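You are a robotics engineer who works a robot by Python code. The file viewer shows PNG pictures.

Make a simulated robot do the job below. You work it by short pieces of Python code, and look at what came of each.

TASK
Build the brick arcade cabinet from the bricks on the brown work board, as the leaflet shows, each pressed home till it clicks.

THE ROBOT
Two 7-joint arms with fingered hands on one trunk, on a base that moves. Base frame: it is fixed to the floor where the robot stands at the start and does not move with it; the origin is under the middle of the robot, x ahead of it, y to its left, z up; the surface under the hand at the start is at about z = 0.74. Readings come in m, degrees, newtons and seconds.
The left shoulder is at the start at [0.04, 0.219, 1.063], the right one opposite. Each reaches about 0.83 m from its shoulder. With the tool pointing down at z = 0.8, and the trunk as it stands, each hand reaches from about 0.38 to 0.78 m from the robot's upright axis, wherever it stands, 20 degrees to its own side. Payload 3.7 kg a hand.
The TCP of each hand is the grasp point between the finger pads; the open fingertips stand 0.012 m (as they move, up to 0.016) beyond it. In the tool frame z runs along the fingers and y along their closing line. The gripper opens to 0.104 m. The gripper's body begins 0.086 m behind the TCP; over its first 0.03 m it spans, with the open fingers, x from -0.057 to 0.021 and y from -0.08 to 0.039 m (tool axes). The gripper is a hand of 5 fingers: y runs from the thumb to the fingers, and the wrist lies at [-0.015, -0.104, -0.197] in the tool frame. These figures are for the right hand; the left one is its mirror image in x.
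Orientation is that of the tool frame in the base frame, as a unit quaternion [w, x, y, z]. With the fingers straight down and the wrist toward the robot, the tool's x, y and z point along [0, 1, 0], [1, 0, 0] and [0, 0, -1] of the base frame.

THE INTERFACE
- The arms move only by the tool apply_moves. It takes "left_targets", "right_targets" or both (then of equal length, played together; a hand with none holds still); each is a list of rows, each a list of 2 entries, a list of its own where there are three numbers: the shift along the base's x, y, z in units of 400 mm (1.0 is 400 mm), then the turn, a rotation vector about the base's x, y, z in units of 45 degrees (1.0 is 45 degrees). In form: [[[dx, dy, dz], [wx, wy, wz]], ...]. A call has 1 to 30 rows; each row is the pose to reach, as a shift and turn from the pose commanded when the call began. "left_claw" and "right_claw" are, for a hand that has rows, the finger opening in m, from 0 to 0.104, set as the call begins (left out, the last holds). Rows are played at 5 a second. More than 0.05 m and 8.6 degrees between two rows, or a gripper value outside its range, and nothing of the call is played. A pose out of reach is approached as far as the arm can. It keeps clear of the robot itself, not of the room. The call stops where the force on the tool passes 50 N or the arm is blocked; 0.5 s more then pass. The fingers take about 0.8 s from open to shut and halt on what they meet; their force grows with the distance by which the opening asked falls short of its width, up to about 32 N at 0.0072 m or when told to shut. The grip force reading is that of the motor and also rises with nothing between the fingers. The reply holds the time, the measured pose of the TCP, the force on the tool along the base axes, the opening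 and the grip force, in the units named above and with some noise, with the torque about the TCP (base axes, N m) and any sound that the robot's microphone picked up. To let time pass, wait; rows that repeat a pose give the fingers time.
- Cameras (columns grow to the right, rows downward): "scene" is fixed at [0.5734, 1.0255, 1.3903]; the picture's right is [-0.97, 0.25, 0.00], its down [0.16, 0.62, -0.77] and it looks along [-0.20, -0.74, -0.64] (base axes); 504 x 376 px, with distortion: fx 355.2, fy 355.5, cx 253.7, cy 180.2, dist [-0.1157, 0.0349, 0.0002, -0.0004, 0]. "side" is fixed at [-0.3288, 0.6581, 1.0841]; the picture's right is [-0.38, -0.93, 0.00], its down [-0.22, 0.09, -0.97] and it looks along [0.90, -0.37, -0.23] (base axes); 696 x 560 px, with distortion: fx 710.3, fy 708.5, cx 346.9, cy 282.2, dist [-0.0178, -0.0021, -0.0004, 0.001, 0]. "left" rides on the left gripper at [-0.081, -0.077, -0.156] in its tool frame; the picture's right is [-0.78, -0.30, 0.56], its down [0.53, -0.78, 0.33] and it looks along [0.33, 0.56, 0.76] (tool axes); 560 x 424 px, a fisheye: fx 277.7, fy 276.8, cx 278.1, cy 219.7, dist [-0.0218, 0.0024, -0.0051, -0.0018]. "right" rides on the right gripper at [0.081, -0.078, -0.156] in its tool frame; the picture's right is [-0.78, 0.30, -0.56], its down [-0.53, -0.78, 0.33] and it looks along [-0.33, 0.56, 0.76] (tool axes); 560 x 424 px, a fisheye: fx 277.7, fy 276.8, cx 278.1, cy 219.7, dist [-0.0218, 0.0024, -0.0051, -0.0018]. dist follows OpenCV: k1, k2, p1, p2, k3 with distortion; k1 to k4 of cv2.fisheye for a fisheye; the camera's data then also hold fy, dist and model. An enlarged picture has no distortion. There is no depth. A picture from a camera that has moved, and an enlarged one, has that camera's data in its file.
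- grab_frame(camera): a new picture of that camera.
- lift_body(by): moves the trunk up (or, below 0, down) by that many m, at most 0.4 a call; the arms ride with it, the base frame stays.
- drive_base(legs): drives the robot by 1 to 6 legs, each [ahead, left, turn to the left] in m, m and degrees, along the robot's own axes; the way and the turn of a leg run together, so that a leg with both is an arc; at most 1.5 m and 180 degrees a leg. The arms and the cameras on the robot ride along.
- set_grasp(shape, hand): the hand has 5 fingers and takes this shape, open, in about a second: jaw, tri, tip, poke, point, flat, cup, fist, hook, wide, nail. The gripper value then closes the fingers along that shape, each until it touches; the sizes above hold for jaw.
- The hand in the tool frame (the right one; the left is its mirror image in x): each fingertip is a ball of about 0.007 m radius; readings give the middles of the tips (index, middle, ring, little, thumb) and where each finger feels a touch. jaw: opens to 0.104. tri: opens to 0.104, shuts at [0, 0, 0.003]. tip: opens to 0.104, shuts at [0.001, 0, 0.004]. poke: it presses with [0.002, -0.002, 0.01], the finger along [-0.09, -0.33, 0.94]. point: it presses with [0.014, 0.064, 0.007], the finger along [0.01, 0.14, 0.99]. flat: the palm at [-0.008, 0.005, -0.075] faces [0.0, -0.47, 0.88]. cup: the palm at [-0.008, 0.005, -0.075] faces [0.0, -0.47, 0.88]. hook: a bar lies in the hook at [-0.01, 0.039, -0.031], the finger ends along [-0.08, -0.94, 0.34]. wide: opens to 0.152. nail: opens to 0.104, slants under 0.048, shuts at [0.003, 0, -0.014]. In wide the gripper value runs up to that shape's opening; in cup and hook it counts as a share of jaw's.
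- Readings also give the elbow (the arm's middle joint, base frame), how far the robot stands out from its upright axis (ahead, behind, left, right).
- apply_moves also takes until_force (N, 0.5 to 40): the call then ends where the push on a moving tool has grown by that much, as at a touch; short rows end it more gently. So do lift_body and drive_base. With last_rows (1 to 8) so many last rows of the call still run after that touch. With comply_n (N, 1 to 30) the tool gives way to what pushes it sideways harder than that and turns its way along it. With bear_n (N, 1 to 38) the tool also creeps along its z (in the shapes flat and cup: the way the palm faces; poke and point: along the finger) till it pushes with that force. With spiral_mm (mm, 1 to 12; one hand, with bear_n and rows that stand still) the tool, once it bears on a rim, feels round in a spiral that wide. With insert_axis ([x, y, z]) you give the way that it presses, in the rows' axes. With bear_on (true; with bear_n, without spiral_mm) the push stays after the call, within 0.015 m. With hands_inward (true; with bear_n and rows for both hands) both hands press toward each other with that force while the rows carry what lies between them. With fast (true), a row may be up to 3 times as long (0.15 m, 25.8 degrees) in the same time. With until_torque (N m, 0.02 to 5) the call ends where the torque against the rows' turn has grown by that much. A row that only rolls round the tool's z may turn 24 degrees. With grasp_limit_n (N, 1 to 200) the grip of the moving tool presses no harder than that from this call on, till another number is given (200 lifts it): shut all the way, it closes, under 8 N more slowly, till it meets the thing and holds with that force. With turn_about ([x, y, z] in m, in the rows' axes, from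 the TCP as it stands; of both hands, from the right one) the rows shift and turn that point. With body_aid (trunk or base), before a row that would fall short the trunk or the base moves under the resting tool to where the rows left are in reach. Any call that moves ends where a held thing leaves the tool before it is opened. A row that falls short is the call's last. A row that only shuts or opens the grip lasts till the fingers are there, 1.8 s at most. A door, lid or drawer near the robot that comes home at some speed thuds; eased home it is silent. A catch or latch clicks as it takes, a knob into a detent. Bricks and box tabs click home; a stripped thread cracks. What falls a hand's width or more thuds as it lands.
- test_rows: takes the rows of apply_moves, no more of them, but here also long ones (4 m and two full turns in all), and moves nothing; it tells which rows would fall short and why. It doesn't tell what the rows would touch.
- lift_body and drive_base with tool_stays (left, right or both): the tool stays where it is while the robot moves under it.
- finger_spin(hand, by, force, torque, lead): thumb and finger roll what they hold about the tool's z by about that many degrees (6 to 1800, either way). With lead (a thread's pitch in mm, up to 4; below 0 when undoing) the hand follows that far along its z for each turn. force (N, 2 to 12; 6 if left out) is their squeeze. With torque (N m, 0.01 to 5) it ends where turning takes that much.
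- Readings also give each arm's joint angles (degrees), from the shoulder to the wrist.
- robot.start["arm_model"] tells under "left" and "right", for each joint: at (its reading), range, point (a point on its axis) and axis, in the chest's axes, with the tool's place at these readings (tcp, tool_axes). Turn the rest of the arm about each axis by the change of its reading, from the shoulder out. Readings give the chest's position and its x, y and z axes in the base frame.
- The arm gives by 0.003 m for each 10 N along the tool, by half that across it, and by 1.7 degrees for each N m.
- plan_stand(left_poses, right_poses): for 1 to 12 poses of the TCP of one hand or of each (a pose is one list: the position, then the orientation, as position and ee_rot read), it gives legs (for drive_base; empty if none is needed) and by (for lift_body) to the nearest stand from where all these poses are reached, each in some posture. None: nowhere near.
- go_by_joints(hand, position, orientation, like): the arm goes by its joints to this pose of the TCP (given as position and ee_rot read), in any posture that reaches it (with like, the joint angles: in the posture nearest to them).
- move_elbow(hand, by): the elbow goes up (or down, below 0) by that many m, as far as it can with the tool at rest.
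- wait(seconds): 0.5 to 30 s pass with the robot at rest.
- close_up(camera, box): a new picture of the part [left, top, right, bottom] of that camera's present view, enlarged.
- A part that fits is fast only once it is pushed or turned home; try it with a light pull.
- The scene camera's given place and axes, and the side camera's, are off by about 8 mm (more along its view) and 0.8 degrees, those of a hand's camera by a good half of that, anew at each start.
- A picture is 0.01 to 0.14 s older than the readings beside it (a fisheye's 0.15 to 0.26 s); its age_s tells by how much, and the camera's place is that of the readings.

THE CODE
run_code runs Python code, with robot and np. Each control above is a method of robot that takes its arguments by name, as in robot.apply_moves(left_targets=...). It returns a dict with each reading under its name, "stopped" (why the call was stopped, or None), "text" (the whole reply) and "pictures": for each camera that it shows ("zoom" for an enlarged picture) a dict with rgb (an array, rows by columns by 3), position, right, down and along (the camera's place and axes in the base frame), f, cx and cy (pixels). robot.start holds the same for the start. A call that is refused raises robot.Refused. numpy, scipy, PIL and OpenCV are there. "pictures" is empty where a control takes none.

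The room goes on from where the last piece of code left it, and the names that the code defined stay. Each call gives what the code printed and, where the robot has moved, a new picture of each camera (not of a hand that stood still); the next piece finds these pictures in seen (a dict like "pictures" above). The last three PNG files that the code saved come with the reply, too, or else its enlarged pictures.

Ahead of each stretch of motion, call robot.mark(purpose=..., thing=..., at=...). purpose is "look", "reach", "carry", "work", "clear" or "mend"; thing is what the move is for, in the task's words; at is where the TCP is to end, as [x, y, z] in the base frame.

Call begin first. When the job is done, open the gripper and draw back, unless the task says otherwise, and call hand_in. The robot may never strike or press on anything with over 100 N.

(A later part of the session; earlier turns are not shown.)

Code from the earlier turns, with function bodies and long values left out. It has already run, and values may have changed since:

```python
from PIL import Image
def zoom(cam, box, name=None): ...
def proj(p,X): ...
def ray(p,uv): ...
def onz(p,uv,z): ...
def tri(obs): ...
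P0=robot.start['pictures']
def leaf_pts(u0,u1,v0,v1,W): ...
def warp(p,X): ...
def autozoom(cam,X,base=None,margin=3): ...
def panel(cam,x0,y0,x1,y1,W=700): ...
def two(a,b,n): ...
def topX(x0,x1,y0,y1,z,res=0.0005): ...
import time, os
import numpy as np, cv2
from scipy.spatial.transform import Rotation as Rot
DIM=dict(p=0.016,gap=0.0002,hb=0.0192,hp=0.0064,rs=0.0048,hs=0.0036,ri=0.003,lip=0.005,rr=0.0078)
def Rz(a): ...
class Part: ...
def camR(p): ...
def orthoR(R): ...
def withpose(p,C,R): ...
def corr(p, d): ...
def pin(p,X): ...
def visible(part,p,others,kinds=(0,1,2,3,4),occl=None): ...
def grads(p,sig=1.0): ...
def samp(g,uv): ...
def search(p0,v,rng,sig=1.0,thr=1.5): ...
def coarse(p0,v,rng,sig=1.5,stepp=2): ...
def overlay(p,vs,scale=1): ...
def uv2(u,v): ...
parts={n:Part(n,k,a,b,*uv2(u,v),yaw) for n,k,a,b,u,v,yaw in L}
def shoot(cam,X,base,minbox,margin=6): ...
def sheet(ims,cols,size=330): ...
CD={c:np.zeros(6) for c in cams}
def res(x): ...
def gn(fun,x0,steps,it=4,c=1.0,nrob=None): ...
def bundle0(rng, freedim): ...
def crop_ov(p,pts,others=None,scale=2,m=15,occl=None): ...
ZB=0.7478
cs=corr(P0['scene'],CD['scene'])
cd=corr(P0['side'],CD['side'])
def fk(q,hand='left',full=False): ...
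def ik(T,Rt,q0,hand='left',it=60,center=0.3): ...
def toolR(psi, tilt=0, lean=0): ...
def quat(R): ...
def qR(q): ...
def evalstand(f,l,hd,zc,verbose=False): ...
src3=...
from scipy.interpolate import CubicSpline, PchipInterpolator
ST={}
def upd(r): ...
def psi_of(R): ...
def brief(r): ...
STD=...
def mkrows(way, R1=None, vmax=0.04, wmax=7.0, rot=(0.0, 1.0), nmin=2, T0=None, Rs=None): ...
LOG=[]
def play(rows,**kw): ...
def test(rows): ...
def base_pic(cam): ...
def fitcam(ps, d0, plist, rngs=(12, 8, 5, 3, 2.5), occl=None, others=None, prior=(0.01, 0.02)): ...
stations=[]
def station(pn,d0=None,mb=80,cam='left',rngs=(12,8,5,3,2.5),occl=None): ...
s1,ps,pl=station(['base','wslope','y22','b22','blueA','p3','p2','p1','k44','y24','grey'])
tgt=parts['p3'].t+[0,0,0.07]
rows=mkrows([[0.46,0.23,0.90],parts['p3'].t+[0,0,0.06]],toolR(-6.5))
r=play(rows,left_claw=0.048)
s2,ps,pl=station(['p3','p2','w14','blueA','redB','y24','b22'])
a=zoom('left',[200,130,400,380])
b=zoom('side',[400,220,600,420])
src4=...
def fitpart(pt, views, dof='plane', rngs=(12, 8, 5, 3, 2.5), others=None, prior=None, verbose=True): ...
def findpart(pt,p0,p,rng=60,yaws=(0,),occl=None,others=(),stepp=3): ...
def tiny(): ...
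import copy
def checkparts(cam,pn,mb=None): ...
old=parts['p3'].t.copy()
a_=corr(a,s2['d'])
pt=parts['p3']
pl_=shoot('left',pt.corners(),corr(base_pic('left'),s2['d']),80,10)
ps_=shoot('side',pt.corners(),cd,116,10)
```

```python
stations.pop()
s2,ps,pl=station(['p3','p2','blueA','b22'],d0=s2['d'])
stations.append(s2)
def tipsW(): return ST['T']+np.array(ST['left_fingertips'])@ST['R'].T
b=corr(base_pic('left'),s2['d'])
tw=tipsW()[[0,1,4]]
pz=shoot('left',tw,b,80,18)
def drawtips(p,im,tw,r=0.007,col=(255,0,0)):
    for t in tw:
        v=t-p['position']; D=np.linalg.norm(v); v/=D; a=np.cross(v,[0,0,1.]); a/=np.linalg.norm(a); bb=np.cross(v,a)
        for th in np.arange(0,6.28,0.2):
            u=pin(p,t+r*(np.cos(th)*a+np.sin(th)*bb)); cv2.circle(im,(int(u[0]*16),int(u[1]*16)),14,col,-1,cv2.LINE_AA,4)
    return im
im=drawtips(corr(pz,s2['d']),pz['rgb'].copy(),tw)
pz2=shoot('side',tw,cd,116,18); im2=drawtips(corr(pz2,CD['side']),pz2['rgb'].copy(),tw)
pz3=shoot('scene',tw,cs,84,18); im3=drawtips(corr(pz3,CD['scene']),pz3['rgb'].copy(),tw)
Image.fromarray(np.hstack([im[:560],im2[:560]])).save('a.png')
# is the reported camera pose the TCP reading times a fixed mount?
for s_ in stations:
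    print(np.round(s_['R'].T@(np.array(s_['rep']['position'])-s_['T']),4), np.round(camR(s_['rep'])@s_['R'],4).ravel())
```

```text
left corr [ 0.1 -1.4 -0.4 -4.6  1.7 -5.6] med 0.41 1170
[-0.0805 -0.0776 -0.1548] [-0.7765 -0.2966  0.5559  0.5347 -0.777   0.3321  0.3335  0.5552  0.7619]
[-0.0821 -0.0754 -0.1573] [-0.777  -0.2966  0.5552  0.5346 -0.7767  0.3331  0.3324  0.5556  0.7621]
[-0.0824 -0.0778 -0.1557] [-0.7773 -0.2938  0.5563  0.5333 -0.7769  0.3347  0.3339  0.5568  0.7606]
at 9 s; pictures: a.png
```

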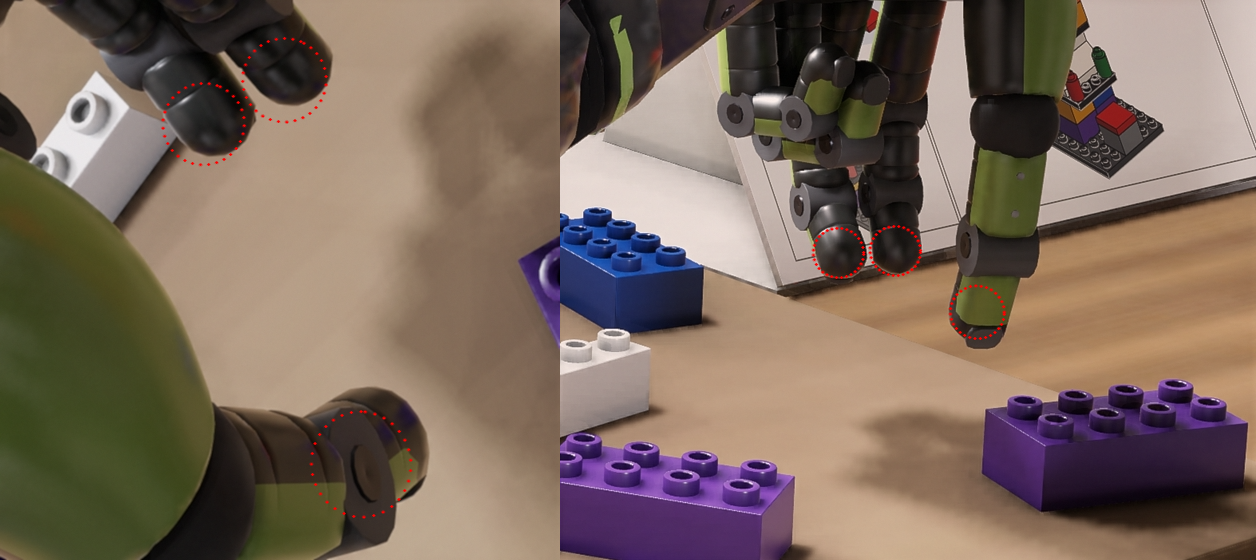

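```python
src5=r'''
MS=[]
def mount():
    t=np.mean([m[0] for m in MS],0); R=orthoR(np.mean([m[1] for m in MS],0)); return t,R
def sync(r=None):
    # tool pose from the hand camera's reported pose (it is less noisy than the TCP reading)
    p=r['pictures']['left'] if (r is not None and 'left' in r['pictures']) else base_pic('left')
    Tm=np.array(ST['left_position']); Rm=qR(ST['left_ee_rot']); Rc=orthoR(camR(p)); C=np.array(p['position'])
    MS.append((Rm.T@(C-Tm),Rc@Rm)); 
    ST['R']=Rc.T@MR; ST['T']=C-ST['R']@MT; ST['pic']=p
    return ST['T']
def go(way,R1=None,claw=None,dotest=True,**kw):
    rk={k:kw.pop(k) for k in('vmax','wmax','rot','nmin') if k in kw}
    rows=mkrows(way,R1,**rk)
    if dotest:
        t=robot.test_rows(left_targets=rows)['text']
        if not t.startswith('every row is in reach'): print('NOT PLAYED',t); return None
    if claw is not None: kw['left_claw']=claw
    r=play(rows,**kw); sync(r)
    print('   cam-derived T',np.round(ST['T'],4),'err mm',np.round((ST['T']-way[-1])*1000,1),'roterr',None if R1 is None else np.round(np.degrees(Rot.from_matrix(ST['R']@R1.T).as_rotvec()),2),'elbow',r['left_elbow'])
    return r
def still(n=1): return [[[0,0,0],[0,0,0]]]*n
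'''
open('sy.py','w').write(src5); exec(src5)
for s_ in stations: MS.append((s_['R'].T@(np.array(s_['rep']['position'])-s_['T']),orthoR(camR(s_['rep']))@s_['R']))
MT,MR=mount(); MT=np.array([-0.0812,-0.077,-0.156]); print(MT,MR)
print(sync())
g=parts['p3'].t+[0,0,0.018]
robot.mark(purpose='reach',thing='first purple 2x4 brick',at=g.round(4).tolist())
r=go([g+[0.001,0.006,0.032],g+[0,0,0.016],g],toolR(parts['p3'].yaw-90),vmax=0.014,rot=(0,0.7))
s3,ps,pl=station(['p3','p2','blueA','w14'],d0=s2['d']); stations.append(s3)
print('brick in tool frame',ST['R'].T@(parts['p3'].t-ST['T']))
tw=tipsW()[[0,1,4]]
pz=shoot('left',tw,corr(ST['pic'],s3['d']),80,25); im=drawtips(corr(pz,s3['d']),overlay(pz,[visible(parts['p3'],corr(pz,s3['d']),[])]),tw)
pz2=shoot('side',tw,cd,116,18); im2=drawtips(corr(pz2,CD['side']),pz2['rgb'].copy(),tw)
Image.fromarray(np.hstack([im[:560],im2[:560]])).save('a.png')
```

```text
[-0.0812 -0.077  -0.156 ] [[-0.77692741 -0.29571187  0.55582218]
 [ 0.53416486 -0.77689127  0.33332845]
 [ 0.33324422  0.55587268  0.76154701]]
[0.42958095 0.12479728 0.8087713 ]
t 10.9 T [0.4055, 0.077, 0.766] psi -5.3 z [ 0.003 -0.003] F [-0.3, 0.1, 1.0] M [0.0, 0.0, -0.01] w 0.0474 g 0.0 q [18, 26, -56, 126, -5, -99, 67] stop None ["left joints allow a turn about the tool's z of: [270.0, -50.0]"] []
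   cam-derived T [0.4063 0.0771 0.7668] err mm [-0.7  1.8  1. ] roterr [-0.12 -0.2  -0.39] elbow [0.2499, 0.3761, 0.8776]
left corr [-0.1 -2.7 -2.9 -6.3  1.3 -4. ] med 0.39 809
brick in tool frame [-0.00166782  0.00076443  0.01905568]
at 11 s; pictures: scene, left, side, a.png
```

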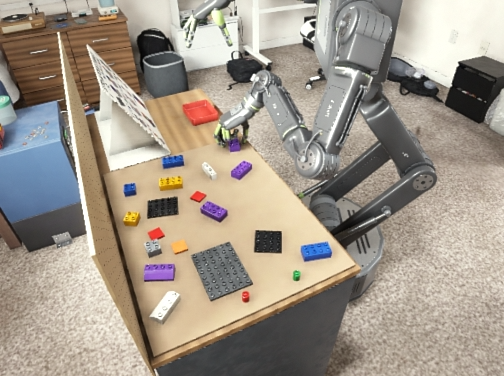

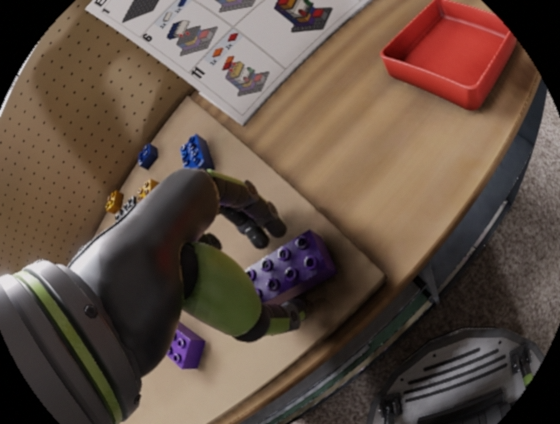

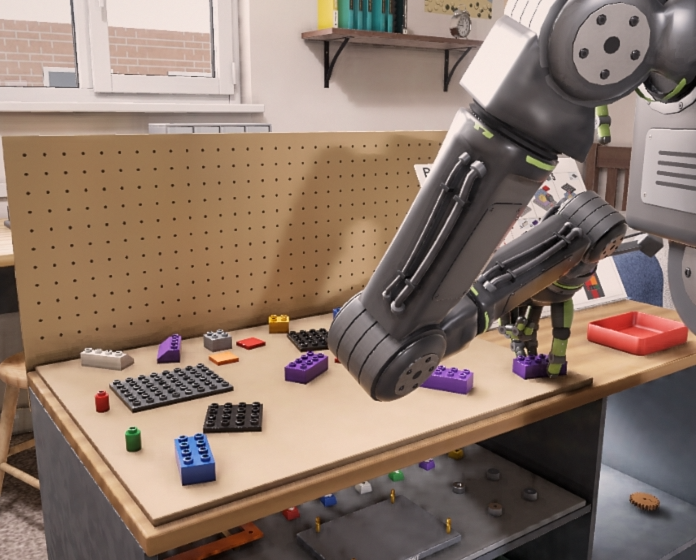

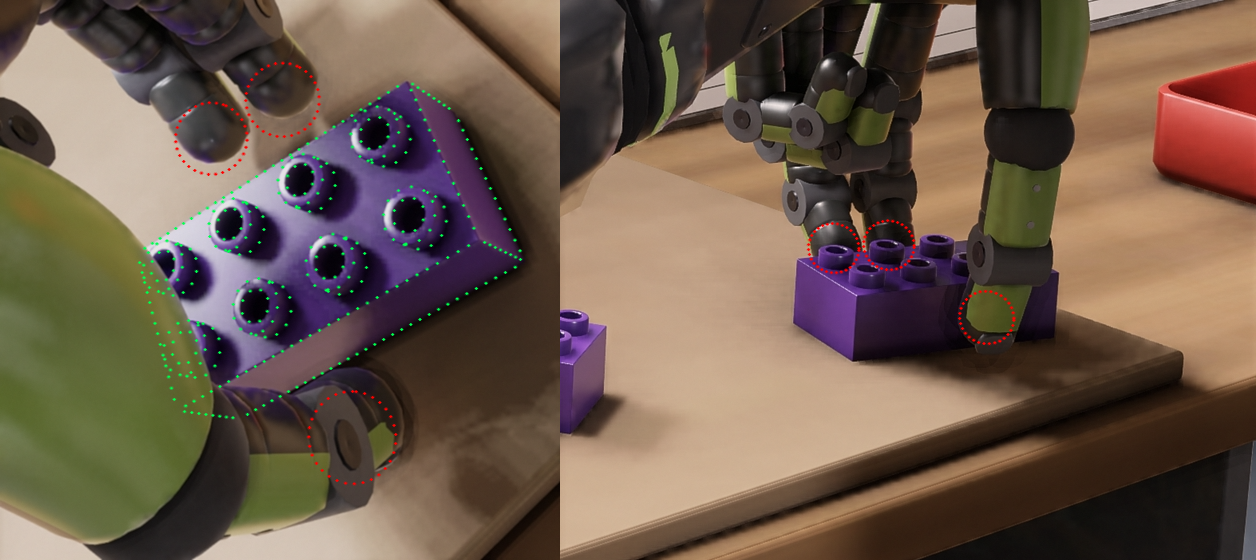

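```python
print({k:v for k,v in seen['left'].items() if k in('position','along','age_s')}); print(ST['pic']['position'],ST['pic']['along'],ST['pic']['age_s'])
for i in range(2):
    p=base_pic('left'); print(p['position'],p['along'],p['age_s'])
s3b,ps,pl=station(['p3','p2','blueA','w14'],d0=s2['d'])
pz=shoot('left',tw,corr(ST['pic'],s3b['d']),80,25); im=drawtips(corr(pz,s3b['d']),overlay(pz,[visible(parts['p3'],corr(pz,s3b['d']),[])]),tw)
Image.fromarray(im).save('a.png')
```

```text
{'position': array([0.3216, 0.0037, 0.9227]), 'along': array([ 0.587 ,  0.2789, -0.7601]), 'age_s': 0.225}
[0.3216 0.0037 0.9227] [ 0.587   0.2789 -0.7601] 0.225
[0.3216 0.0037 0.9227] [ 0.587   0.2789 -0.7601] 0.225
[0.3216 0.0037 0.9227] [ 0.587   0.2789 -0.7601] 0.225
left corr [-0.2 -2.7 -2.9 -6.2  1.5 -4.1] med 0.4 804
at 11 s; pictures: a.png
```

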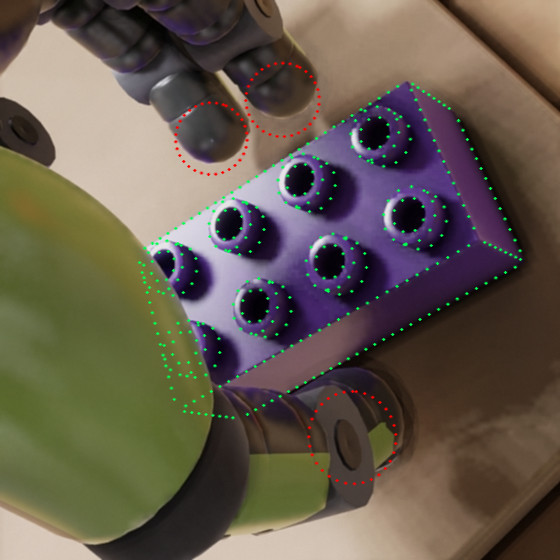

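```python
src6=r'''
def mkrows(way,R1=None,vmax=0.04,wmax=7.0,rot=(0.0,1.0),nmin=2,T0=None,Rs=None,soft=True):
    T0=ST['T'] if T0 is None else T0; Rs=ST['R'] if Rs is None else Rs
    W=np.vstack([T0]+[np.asarray(w,float) for w in way]); d=np.r_[0,np.cumsum(np.maximum(np.linalg.norm(np.diff(W,axis=0),axis=1),1e-5)**0.8)]
    sp=PchipInterpolator(d/d[-1],W); u=np.linspace(0,1,600); P=sp(u); L=np.r_[0,np.cumsum(np.linalg.norm(np.diff(P,axis=0),axis=1)+1e-9)]
    rv=np.zeros(3) if R1 is None else Rot.from_matrix(R1@Rs.T).as_rotvec(); ang=np.degrees(np.linalg.norm(rv))
    g=np.clip((L/L[-1]-rot[0])/(rot[1]-rot[0]),0,1); g=0.5*g+0.5*g*g*(3-2*g)
    E=np.r_[0,np.cumsum(np.maximum(np.diff(L),np.diff(g)*ang*vmax/wmax))]
    up=[0.005,0.014,0.026,0.036]; dn=[0.0002,0.0012,0.005,0.012,0.022,0.033] if soft else [0.004,0.012,0.024,0.036]
    for n in range(nmin,31):
        st=np.array([min(vmax,up[i] if i<len(up) else 1,dn[n-1-i] if n-1-i<len(dn) else 1) for i in range(n)])
        if st.sum()>=E[-1]: break
    s=np.cumsum(st)/st.sum()*E[-1]
    X=np.stack([np.interp(s,E,P[:,k]) for k in range(3)],1)-T0; V=np.interp(s,E,g)[:,None]*rv
    return [[(x/0.4).tolist(),(np.degrees(v)/45).tolist()] for x,v in zip(X,V)]
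def handoccl():
    # capsules that stand for the fingers, thumb and palm, in the tool frame
    tp=np.array(ST['left_fingertips']); caps=[]
    th=tp[4]; caps+=[(th,th+[0,-0.008,-0.022],0.0105),(th+[0,-0.008,-0.022],np.array([-0.002,0.5*th[1]-0.03,-0.055]),0.0125),(np.array([-0.002,0.5*th[1]-0.03,-0.055]),np.array([0.0,-0.045,-0.095]),0.020)]
    for i in range(4):
        t=tp[i]; x=t[0]
        if t[2]>-0.03: caps+=[(t,t+[0,0.009,-0.018],0.0095),(t+[0,0.009,-0.018],np.array([x,0.45*t[1]+0.022,-0.05]),0.0105),(np.array([x,0.45*t[1]+0.022,-0.05]),np.array([x,0.02,-0.09]),0.011)]
        else: caps+=[(t,np.array([x,0.012,-0.028]),0.0095),(np.array([x,0.012,-0.028]),np.array([x,0.03,-0.045]),0.0105)]
    caps+=[(np.array([-0.002,0.015,-0.095]),np.array([0.0,-0.05,-0.13]),0.022),(np.array([0.03,0.015,-0.095]),np.array([0.03,-0.05,-0.13]),0.025)]
    T,R=ST['T'].copy(),ST['R'].copy(); pts=[];rad=[]
    for a,b,r in caps:
        for u in np.linspace(0,1,max(2,int(np.linalg.norm(b-a)/0.004))): pts.append(T+R@(a+(b-a)*u)); rad.append(r)
    pts=np.array(pts); rad=np.array(rad)
    def oc(X,C):
        D=C-X; Ln=np.linalg.norm(D,axis=1); D=D/Ln[:,None]; Q=pts[None]-X[:,None]
        t=np.clip((Q*D[:,None]).sum(2),0.002,Ln[:,None]); return (np.linalg.norm(Q-t[...,None]*D[:,None],axis=2)<rad[None]).any(1)
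    return oc
'''
open('mk.py','w').write(src6); exec(src6)
stations.pop()
robot.mark(purpose='reach',thing='first purple 2x4 brick',at=ST['T'].round(4).tolist())
r=play(still(1),left_claw=0.022); sync(r); print(r['left_fingertips'],ST['T'])
DL=np.array([0.2,-1.6,-0.6,-4.0,0.8,-5.8])/1000
oc=handoccl()
s3,ps,pl=station(['p2','blueA','b22','y22'],d0=DL,occl=oc)
pz=shoot('left',parts['p3'].corners(),corr(ST['pic'],DL),80,15); pc_=corr(pz,DL)
fitpart(parts['p3'],[(pz,pc_,oc)],dof='full')
print('brick in tool frame',ST['R'].T@(parts['p3'].t-ST['T']))
im=drawtips(pc_,overlay(pz,[visible(parts['p3'],pc_,[],occl=oc)]),tipsW()[[0,1,4]])
Image.fromarray(im).save('a.png')
```

```text
t 12.2 T [0.4075, 0.0771, 0.7689] psi -5.3 z [ 0.004 -0.004] F [2.5, 0.0, 4.7] M [-0.05, -0.14, 0.04] w 0.0201 g 8.4 q [18, 26, -56, 126, -5, -99, 67] stop None ["left joints allow a turn about the tool's z of: [270.0, -50.0]"] [('left_mean force', [0.57, 0.3, 2.34])]
[[-0.0088, 0.0166, 0.0042], [0.0092, 0.0168, 0.004], [0.0254, -0.0068, -0.0606], [0.0364, -0.0074, -0.0659], [0.0005, -0.0185, 0.0033]] [0.40641585 0.07684196 0.76756743]
left corr [ 0.8 -2.4 -2.3 -5.1  0.7 -3.2] med 0.3 466
p3 [0.4106 0.0767 0.7433] yaw 85.10 tilt [0.7 1.2] med 0.67 n 157 in 0.63
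brick in tool frame [0.00029522 0.00402987 0.02433402]
at 12 s; pictures: scene, left, side, a.png
```

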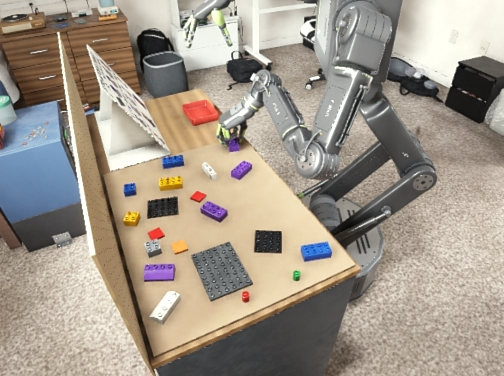

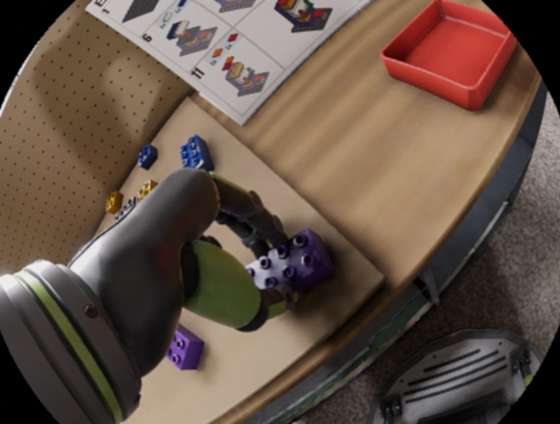

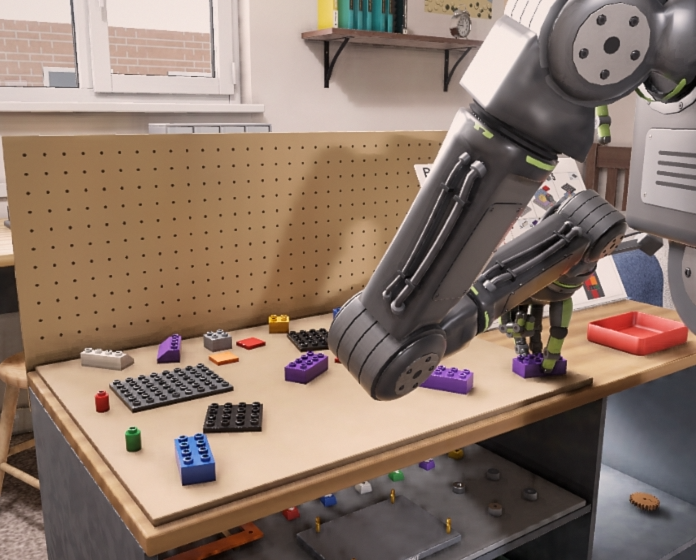

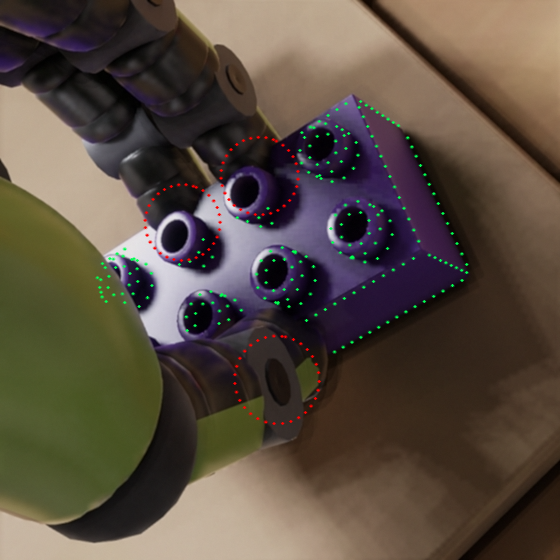

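```python
tw=tipsW()[[0,1,4]]; print(tw)
pt=parts['p3']; pt.t=np.array([0.407,0.0753,ZB]); pt.R=Rz(np.radians(85.08))
pz2=shoot('side',pt.corners(),cd,80,10); pz3=shoot('scene',pt.corners(),cs,50,5)
a=drawtips(corr(pz2,CD['side']),overlay(pz2,[visible(pt,corr(pz2,CD['side']),[])]),tw)
b=drawtips(corr(pz3,CD['scene']),overlay(pz3,[visible(pt,corr(pz3,CD['scene']),[])]),tw)
Image.fromarray(sheet([a,b],2,700)[:570]).save('a.png')
pz=shoot('left',pt.corners(),corr(ST['pic'],DL),80,15)
Image.fromarray(np.hstack([pz['rgb'],pz2['rgb'][:560]])).save('b.png')
print(r['text'])
```

```text
[[0.42214981 0.06653104 0.76347264]
 [0.42400997 0.08443636 0.76361117]
 [0.38805491 0.07903477 0.76418256]]
clock: 12.2
left_position: [0.4075, 0.0771, 0.7689]
left_ee_rot: [0.003, 0.739, 0.674, 0.0]
left_force: [2.5, 0.0, 4.7]
left_mean force: [0.57, 0.3, 2.34]
left_wrist_torque: [-0.05, -0.14, 0.04]
left_grip_width: 0.0201
left_gripper_force: 8.4
left_shape: tri
left_fingertips: [[-0.0088, 0.0166, 0.0042], [0.0092, 0.0168, 0.004], [0.0254, -0.0068, -0.0606], [0.0364, -0.0074, -0.0659], [0.0005, -0.0185, 0.0033]]
left_joint angles: [18.3, 26.0, -56.3, 125.9, -4.8, -98.7, 66.8]
left_elbow: [0.251, 0.3779, 0.8763]
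right_position: [0.4483, -0.002, 1.0604]
right_ee_rot: [0.0, 0.789, 0.615, -0.001]
right_force: [0.5, -0.4, -0.2]
right_mean force: [0.06, -0.1, -0.02]
right_wrist_torque: [0.01, -0.04, 0.01]
right_grip_width: 0.1035
right_gripper_force: 0.1
right_shape: jaw
right_fingertips: [[0.0056, 0.0579, 0.0033], [-0.0109, 0.0591, 0.0031], [-0.0277, 0.059, 0.0004], [-0.043, 0.0565, -0.0189], [-0.0001, -0.0595, 0.0019]]
right_joint angles: [97.1, 13.7, -75.9, 111.5, -115.5, 105.6, -89.4]
right_elbow: [0.3008, -0.2756, 1.1919]
left joints allow a turn about the tool's z of: [270.0, -50.0]
trunk travel left (down, up): [-0.39, 0.081]
robot x, y, heading: [0.0266, 0.0802, -14.2]
stands out: [0.501, 0.352, 0.417, 0.336]
chest position: [0.0318, 0.0792, 1.1501]
chest axes: [[0.9696, -0.2445, -0.0015], [0.2445, 0.9696, -0.0005], [0.0016, 0.0001, 1.0]]
at 12 s; pictures: a.png, b.png
```

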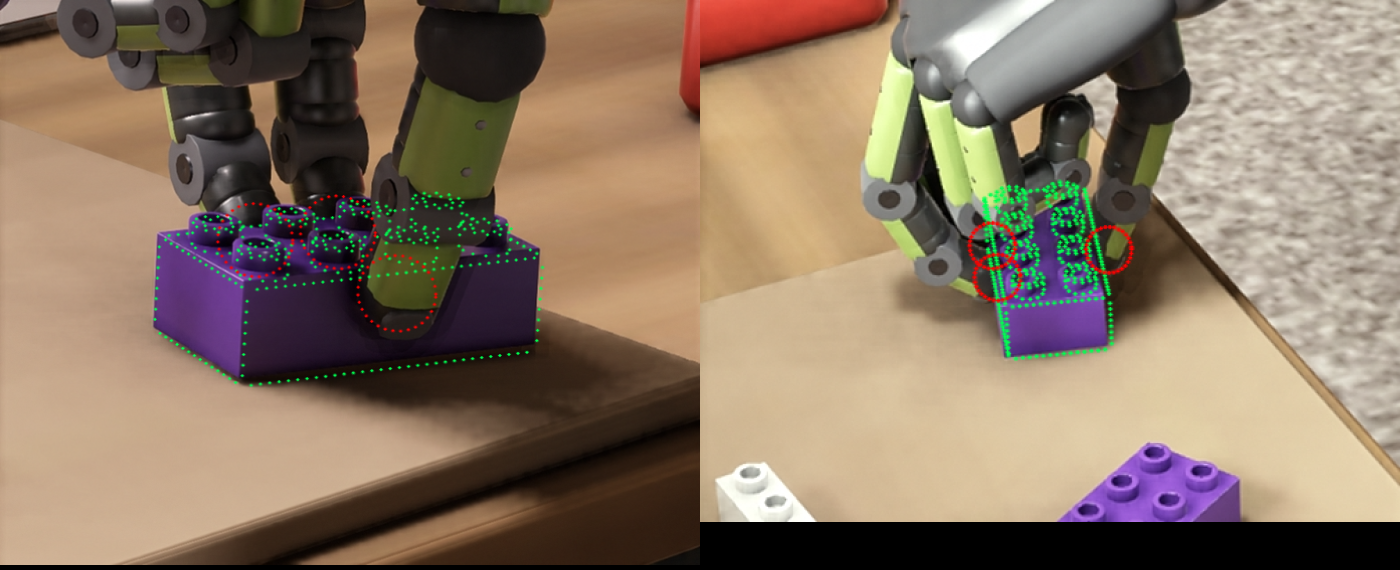

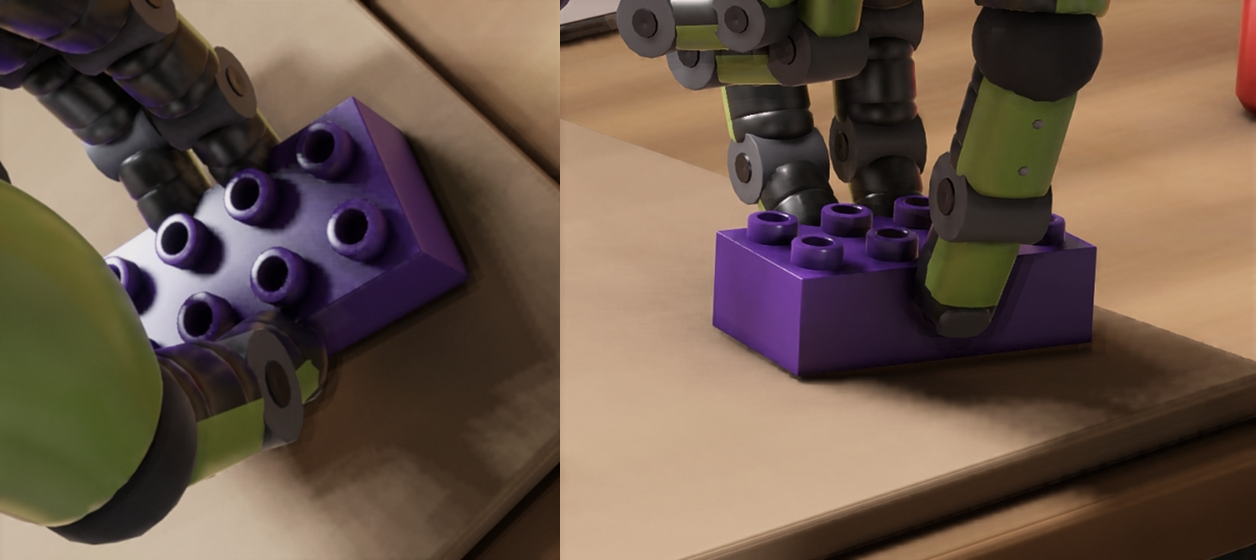

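```python
r=upd(robot.wait(seconds=0.5)); brief(r); sync(); print(r['left_fingertips'],ST['T'])
tw=tipsW()[[0,1,4]]
pz2=shoot('side',pt.corners(),cd,80,10); pz3=shoot('scene',pt.corners(),cs,50,5); pz=shoot('left',pt.corners(),corr(ST['pic'],DL),80,15)
a=drawtips(corr(pz,DL),pz['rgb'].copy(),tw)
b=drawtips(corr(pz3,CD['scene']),pz3['rgb'].copy(),tw)
Image.fromarray(sheet([a,b,pz2['rgb']],3,560)).save('a.png')
```

```text
t 12.7 T [0.4075, 0.0771, 0.7692] psi -5.3 z [ 0.004 -0.004] F [1.4, 0.7, 2.6] M [-0.01, 0.09, -0.03] w 0.0217 g 2.7 q [18, 26, -56, 126, -5, -99, 67] stop None [] [('left_mean force', [1.29, -0.06, 3.83]), ('left_touch', [[-0.0093, 0.0142, 0.004], [0.0078, 0.0137, 0.0044], None, None, [-0.0005, -0.0179, 0.003]])]
[[-0.0088, 0.0166, 0.0042], [0.0073, 0.0174, 0.0038], [0.0251, -0.0064, -0.0642], [0.0374, -0.0058, -0.0693], [-0.0005, -0.0217, 0.0025]] [0.40652987 0.07696982 0.76788813]
at 13 s; pictures: scene, side, a.png
```

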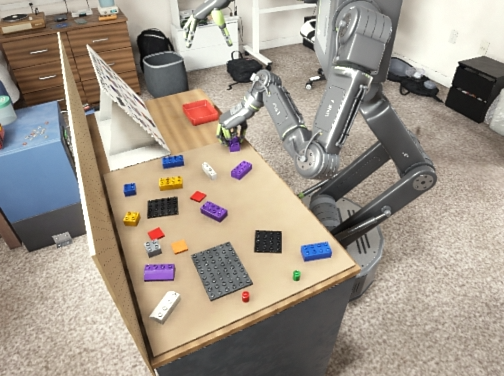

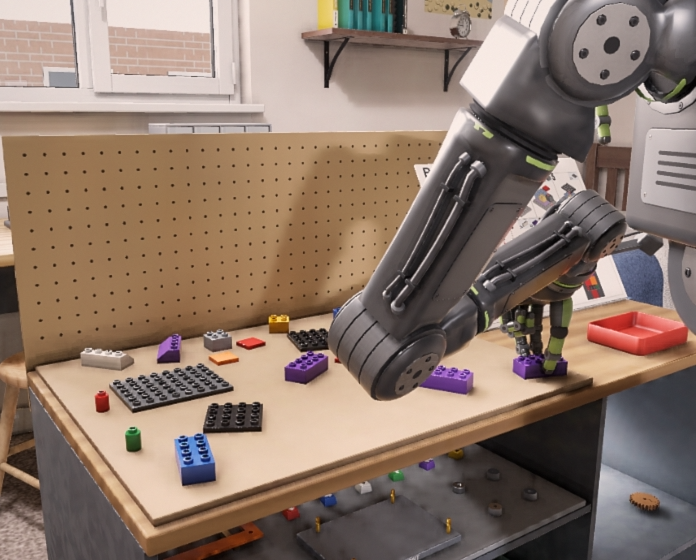

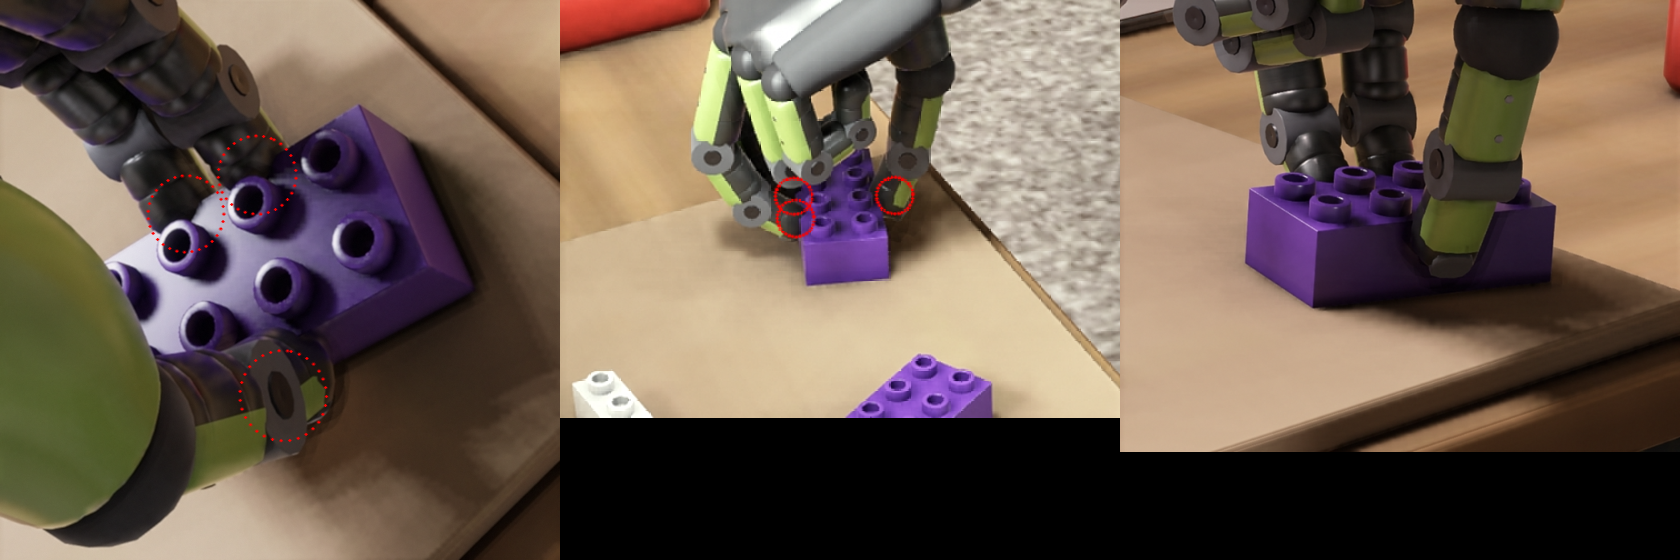

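```python
r=play([[[0,0,-0.0008/0.4],[0,0,0]]]*2,left_claw=0.0,grasp_limit_n=20); sync(r); print(r['left_fingertips'],ST['T'])
tw=tipsW()[[0,1,4]]
pz2=shoot('side',pt.corners(),cd,80,10); pz3=shoot('scene',pt.corners(),cs,50,5); pz=shoot('left',pt.corners(),corr(ST['pic'],DL),80,15)
a=drawtips(corr(pz,DL),pz['rgb'].copy(),tw)
b=drawtips(corr(pz3,CD['scene']),pz3['rgb'].copy(),tw)
Image.fromarray(sheet([a,b,pz2['rgb']],3,500)).save('a.png')
```

```text
t 13.8 T [0.407, 0.0775, 0.7669] psi -5.3 z [ 0.004 -0.004] F [1.1, -0.3, 4.0] M [-0.03, -0.15, 0.0] w 0.0159 g 19.8 q [18, 26, -56, 126, -5, -98, 67] stop None ["left joints allow a turn about the tool's z of: [270.0, -50.0]"] []
[[-0.0089, 0.0147, 0.0047], [0.0081, 0.014, 0.0037], [0.0255, -0.0048, -0.0647], [0.0372, -0.0063, -0.0706], [0.0001, -0.0205, 0.0029]] [0.40614107 0.07620633 0.76701008]
at 14 s; pictures: scene, left, side, a.png
```

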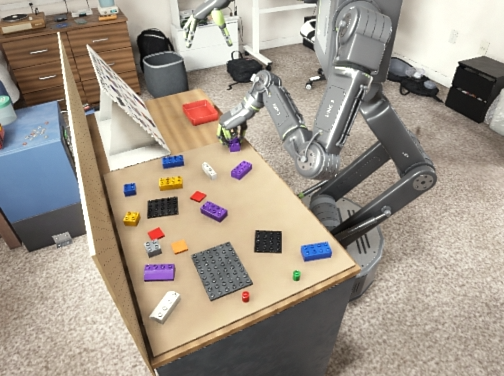

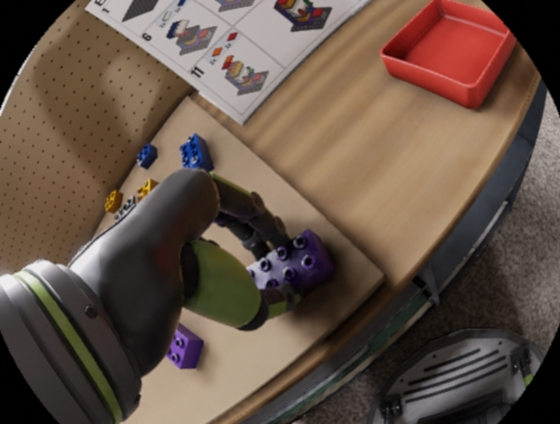

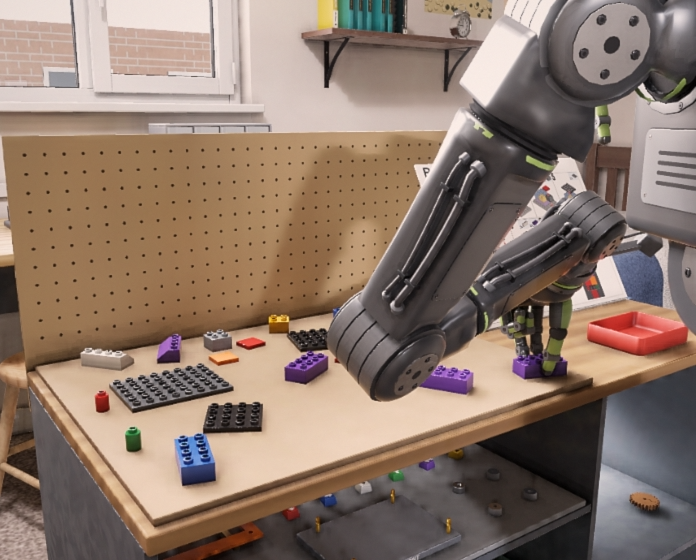

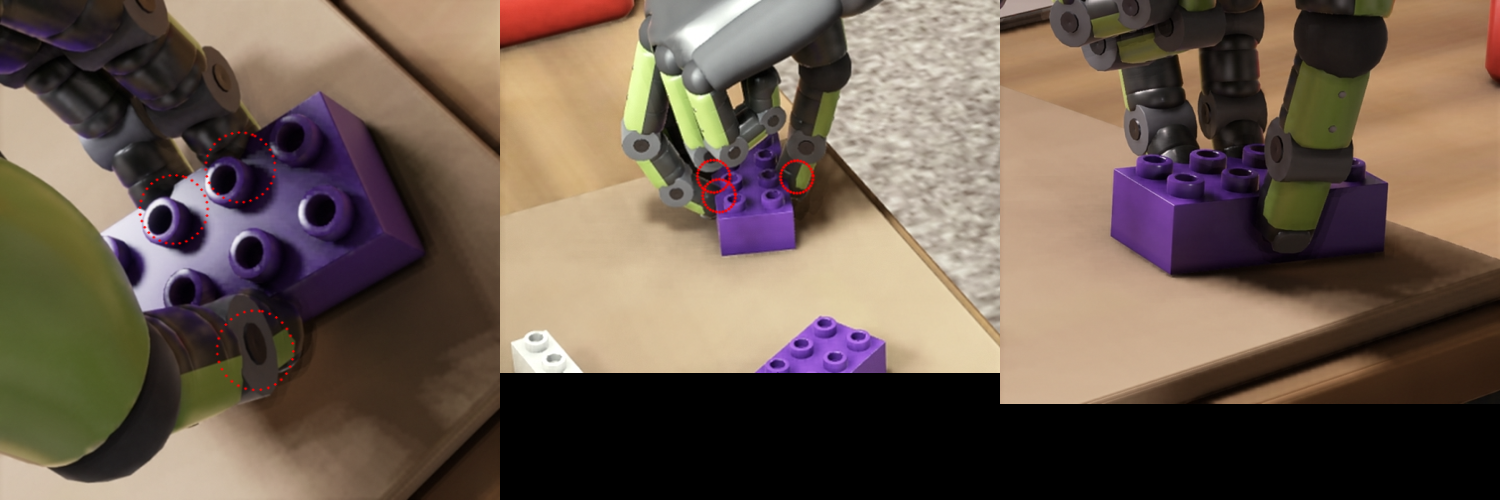

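```python
src7=r'''
HP,HB=0.0064,0.0192
# name: (c0,c1,r0,r1,plates below,bricks below, yaw of its long axis from the model's column direction)
SLOT=dict(p3=(3,4,1,4,1,0,90),p1=(1,2,1,4,1,0,90),y22=(1,2,3,4,1,1,0),b22=(3,4,3,4,1,1,0),blueA=(1,4,1,2,1,1,0),
 grey=(2,3,6,7,1,0,0),redA=(2,3,6,7,1,1,0),k45=(1,4,1,5,1,2,90),wslope=(1,4,3,4,2,2,180),blueB=(1,4,1,2,2,2,0),
 rred=(1,1,5,5,2,2,0),rgreen=(4,4,5,5,2,2,0),p2=(1,4,1,2,2,3,0),w14=(1,4,3,3,2,3,0),k44=(1,4,1,4,2,4,0),
 pslope=(1,4,1,2,3,4,0),y24=(1,4,3,4,3,4,0),redB=(1,2,3,4,3,5,0),orange=(3,4,3,4,3,5,0))
placed=[]
def slot(n,near=None):
    b=parts['base']; Rm=b.R@Rz(-np.pi/2); c0,c1,r0,r1,np_,nb,yw=SLOT[n]
    t=b.t+Rm@np.array([((c0+c1)/2-2.5)*DIM['p'],(3.5-(r0+r1)/2)*DIM['p'],np_*HP+nb*HB]); pt=parts[n]
    R=Rm@Rz(np.radians(yw))
    if near is not None and pt.kind!='slope':
        sym=[0,180] if pt.nx!=pt.ny else [0,90,180,270]
        if pt.kind=='round': sym=range(0,360)
        R=max([R@Rz(np.radians(a)) for a in sym],key=lambda Q:np.trace(Q.T@near))
    return t,R
HOLD={}
def grabbed(n):
    pt=parts[n]; HOLD.update(n=n,t=ST['R'].T@(pt.t-ST['T']),R=ST['R'].T@pt.R)
def follow():
    pt=parts[HOLD['n']]; pt.t=ST['T']+ST['R']@HOLD['t']; pt.R=ST['R']@HOLD['R']
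def tool_for(t,R):
    Rt=R@HOLD['R'].T; return t-Rt@HOLD['t'],Rt
'''
open('sl.py','w').write(src7); exec(src7)
oc=handoccl(); pt=parts['p3']
fitpart(pt,[(pz,corr(pz,DL),oc),(pz2,corr(pz2,CD['side']),oc),(pz3,corr(pz3,CD['scene']),oc)],dof='plane',rngs=(20,12,8,5,3))
grabbed('p3'); print(HOLD)
t,R=slot('p3',near=pt.R); Tt,Rt=tool_for(t,R); print(t,Tt,psi_of(Rt))
robot.mark(purpose='carry',thing='first purple 2x4 brick',at=Tt.round(4).tolist())
H=Tt+[0,0,0.013]; T0=ST['T']
r=go([T0+[0.002,0.006,0.035],T0+[0.02,0.07,0.06],H+[-0.02,-0.07,0.04],H+[0,-0.004,0.016],H],Rt,rot=(0.08,0.9))
follow()
```

```text
p3 [0.4072 0.0755 0.7478] yaw 85.73 tilt [0. 0.] med 0.77 n 588 in 0.59
{'n': 'p3', 't': array([-0.00051836,  0.00104984,  0.01921658]), 'R': array([[ 0.9998338 , -0.01784114, -0.00375079],
       [-0.01782591, -0.99983288,  0.0040554 ],
       [-0.00382251, -0.00398786, -0.99998474]])}
[0.54488895 0.5615462  0.75418644] [0.54367329 0.56192384 0.77339652] 10.3770860727599
t 19.1 T [0.5448, 0.563, 0.7835] psi 10.7 z [0.003 0.   ] F [0.4, 0.1, -0.7] M [0.0, 0.03, -0.04] w 0.0153 g 20.1 q [-26, 102, -23, 93, 38, -14, 83] stop None ["left joints allow a turn about the tool's z of: [60.0, -170.0]"] [('left_touch', [[-0.0077, 0.0132, 0.004], [0.0065, 0.0141, 0.0063], None, None, [-0.0005, -0.0175, 0.003]])]
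   cam-derived T [0.543  0.5626 0.7845] err mm [-0.7  0.7 -1.9] roterr [0.15 0.17 0.3 ] elbow [0.2396, 0.5733, 1.2021]
at 19 s; pictures: scene, left, side
```

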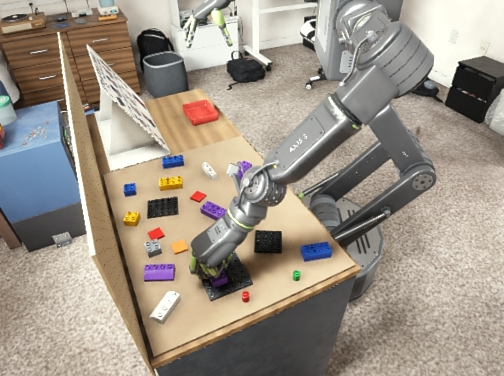

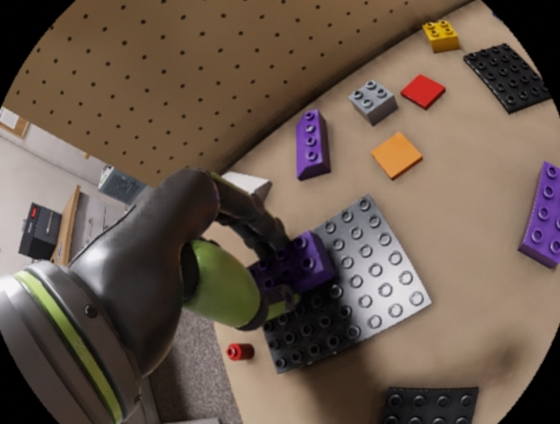

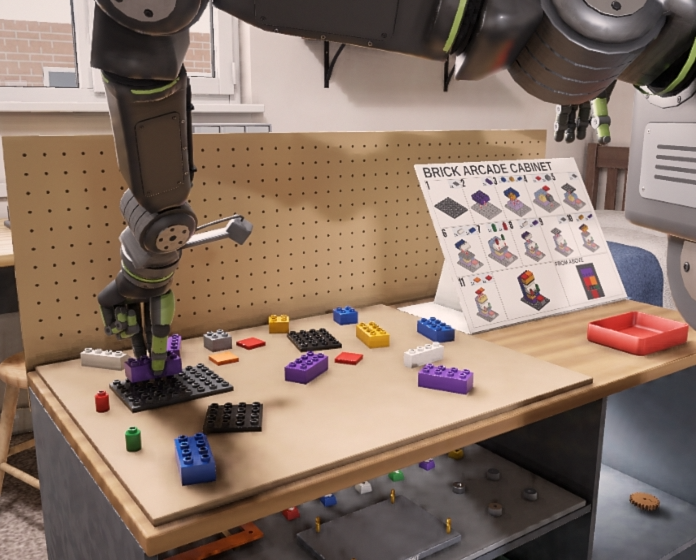

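```python
src8=r'''
WK=np.array([1,0.7,0.4,0.4,0.4])
def fitgroup(pts,views,dof='plane',rngs=(12,8,5,3,2.5),others=None,prior=None,verbose=True,wv=None):
    others=list(parts.values()) if others is None else others
    idx={'plane':[0,1,5],'xyzyaw':[0,1,2,5],'full':[0,1,2,3,4,5],'xyz':[0,1,2],'xy':[0,1]}[dof]
    if pts[0].kind=='round': idx=[i for i in idx if i!=5]
    pr=np.array(prior if prior is not None else [0.02]*3+[0.3]*3)[idx]; tot=np.zeros(len(idx))
    for rng in rngs:
        Js=[];rs=[];ws=[];vi=[];c=pts[0].world(np.array([0,0,pts[0].h()/2]))
        for iv,(p0,p,oc) in enumerate(views):
          for pt in pts:
            v=visible(pt,p,others,kinds=(0,1,4) if rng>5 else (0,1,2,3,4),occl=oc)
            if len(v['uv'])<5: continue
            off,g,ok=search(p0,v,rng); X=pt.world(v['P']); cols=[]
            for k in idx:
                dX=np.eye(3)[k]*1e-5 if k<3 else np.cross(np.eye(3)[k-3]*1e-5,X-c)
                cols.append(((pin(p,X+dX)-v['uv'])*v['n']).sum(1)/1e-5)
            Js.append(np.stack(cols,1)[ok]);rs.append(off[ok]);ws.append(WK[v['K']][ok]*(wv[iv] if wv else 1));vi.append(np.full(ok.sum(),iv))
        J=np.vstack(Js);r=np.concatenate(rs);wk=np.concatenate(ws); vi=np.concatenate(vi); x=np.zeros(len(idx)); Pr=np.diag(9/pr**2)
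        for _ in range(8):
            e=r-J@x; w=wk**2/(1+(e/max(0.7,rng/5))**2); x=np.linalg.solve(J.T@(J*w[:,None])+Pr,J.T@(w*r)-Pr@tot)
        tot+=x; f=np.zeros(6); f[idx]=x; dR=Rot.from_rotvec(f[3:]).as_matrix()
        for pt in pts: pt.t=c+dR@(pt.t-c)+f[:3]; pt.R=dR@pt.R
    pt=pts[0]
    if verbose: print(pt.name,np.round(pt.t,4),'yaw %.2f'%pt.yaw,'tilt',np.round(np.degrees(pt.R[:2,2]),1),'fit',[(int((vi==i).sum()),round(float(np.median(abs(e[vi==i]))),2)) for i in range(len(views)) if (vi==i).any()])
    return np.median(abs(e))
def build(): return [parts['base']]+[parts[n] for n in placed]
def inview(p,pt,m=15):
    c=(pt.t-np.asarray(p['position']))@camR(p).T; uv=proj(p,pt.t); H,W=p['rgb'].shape[:2]
    return c[2]>0.3*np.linalg.norm(c) and m<uv[0]<W-m and m<uv[1]<H-m
def leftpose(extra_ps=(),extra_pl=(),exclude=(),oc=None,nmax=3,near=None):
    # the hand camera's pose against parts that lie still
    b=corr(ST['pic'],DL); C=np.asarray(b['position']); near=ST['T'] if near is None else near
    cand=[pt for n,pt in parts.items() if n not in placed and n!='base' and n not in exclude and inview(b,pt,25) and not oc(pt.corners(),C).any() and ray(b,proj(b,pt.t))@b['along']>0.6]
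    cand=sorted(cand,key=lambda q:np.linalg.norm(q.t-near))[:nmax]
    ps=list(extra_ps)+[shoot('left',q.corners(),b,70,10) for q in cand]; pl=list(extra_pl)+[[q] for q in cand]
    if not ps: return DL.copy()
    d,med,n=fitcam(ps,DL,pl,(10,6,4,3,2.5),occl=oc,prior=(0.0007,0.0015))
    print('left corr',np.round(d*1000,1),'med %.2f n %d'%(med,n),[q.name for q in cand])
    return d
MEAS={}
def measure(n,fitbuild=True,rngs=(20,12,8,5,3,2.5),name='a.png',usecams=('left','side','scene'),dof='full',show=True):
    oc=handoccl(); pt=parts[n]; bd=build(); cor=np.vstack([q.corners() for q in bd]+[pt.corners()])
    zs_=shoot('side',cor,cd,116,6); zc_=shoot('scene',cor,cs,84,4)
    b=corr(ST['pic'],DL); zb=shoot('left',cor,b,90,2); zl=shoot('left',pt.corners(),b,80,14)
    if fitbuild:
        o=parts['base'].t.copy(); oy=parts['base'].yaw
        fitgroup(bd,[(zs_,corr(zs_,CD['side']),oc),(zc_,corr(zc_,CD['scene']),oc)],'plane',rngs=(8,5,3,2.5),verbose=False)
        print('base moved',np.round((parts['base'].t-o)*1000,2),round(parts['base'].yaw-oy,2))
    d=leftpose([zb,zl],[bd,bd],exclude=(n,),oc=oc,nmax=2)
    ds,_,_=fitcam([zs_],CD['side'],[bd],(3,2.5),occl=oc,prior=(0.0001,0.0001)); dc,_,_=fitcam([zc_],CD['scene'],[bd],(3,2.5),occl=oc,prior=(0.0001,0.0001))
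    V=dict(left=(zl,corr(zl,d),oc),side=(zs_,corr(zs_,ds),oc),scene=(zc_,corr(zc_,dc),oc))
    fitgroup([pt],[V[c] for c in usecams],dof,rngs=rngs,prior=[0.004]*3+[0.1]*3)
    MEAS.update(V=V,d=d,oc=oc,zb=zb)
    return offs(n,name,show)
def offs(n,name='a.png',show=True):
    pt=parts[n]; V=MEAS['V']; oc=MEAS['oc']
    t,R=slot(n,near=pt.R); Rm=parts['base'].R@Rz(-np.pi/2); e=Rm.T@(pt.t-t); er=np.degrees(Rm.T@Rot.from_matrix(pt.R@R.T).as_rotvec())
    print('OFFSET from its place (cols,back,up) mm',np.round(e*1000,2),'turn deg',np.round(er,2))
    if show:
        ims=[crop_ov(V[c][1],[pt],scale=2,m=m,occl=oc) for c,m in(('left',70),('side',60),('scene',50))]
        Image.fromarray(sheet(ims,3,500)).save(name)
    return e,er
'''
open('ms.py','w').write(src8); exec(src8)
t0=time.time(); e,er=measure('p3'); print(time.time()-t0)
for c in('left','side','scene'):
    q=copy.deepcopy(parts['p3']); fitgroup([q],[MEAS['V'][c]],'plane',rngs=(5,3,2.5),others=build())
grabbed('p3'); print(HOLD['t'])
```

```text
base moved [0.   0.03 0.  ] -0.01
left corr [ 0.8 -3.9 -0.7 -3.4  0.5 -5.5] med 0.44 n 1752 ['pslope', 'orange']
p3 [0.5454 0.561  0.7658] yaw 99.54 tilt [3.  1.2] fit [(222, 0.42), (232, 0.44), (73, 0.48)]
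OFFSET from its place (cols,back,up) mm [ 0.4  -0.67 11.64] turn deg [-0.65  3.19 -1.87]
26.87105369567871
p3 [0.5455 0.5611 0.7658] yaw 99.42 tilt [3.  1.2] fit [(225, 0.42)]
p3 [0.5452 0.5609 0.7658] yaw 99.22 tilt [3.  1.2] fit [(232, 0.3)]
p3 [0.5451 0.5606 0.7658] yaw 98.98 tilt [3.  1.2] fit [(69, 0.31)]
[-0.00200459  0.00206325  0.01864277]
at 19 s; pictures: a.png
```

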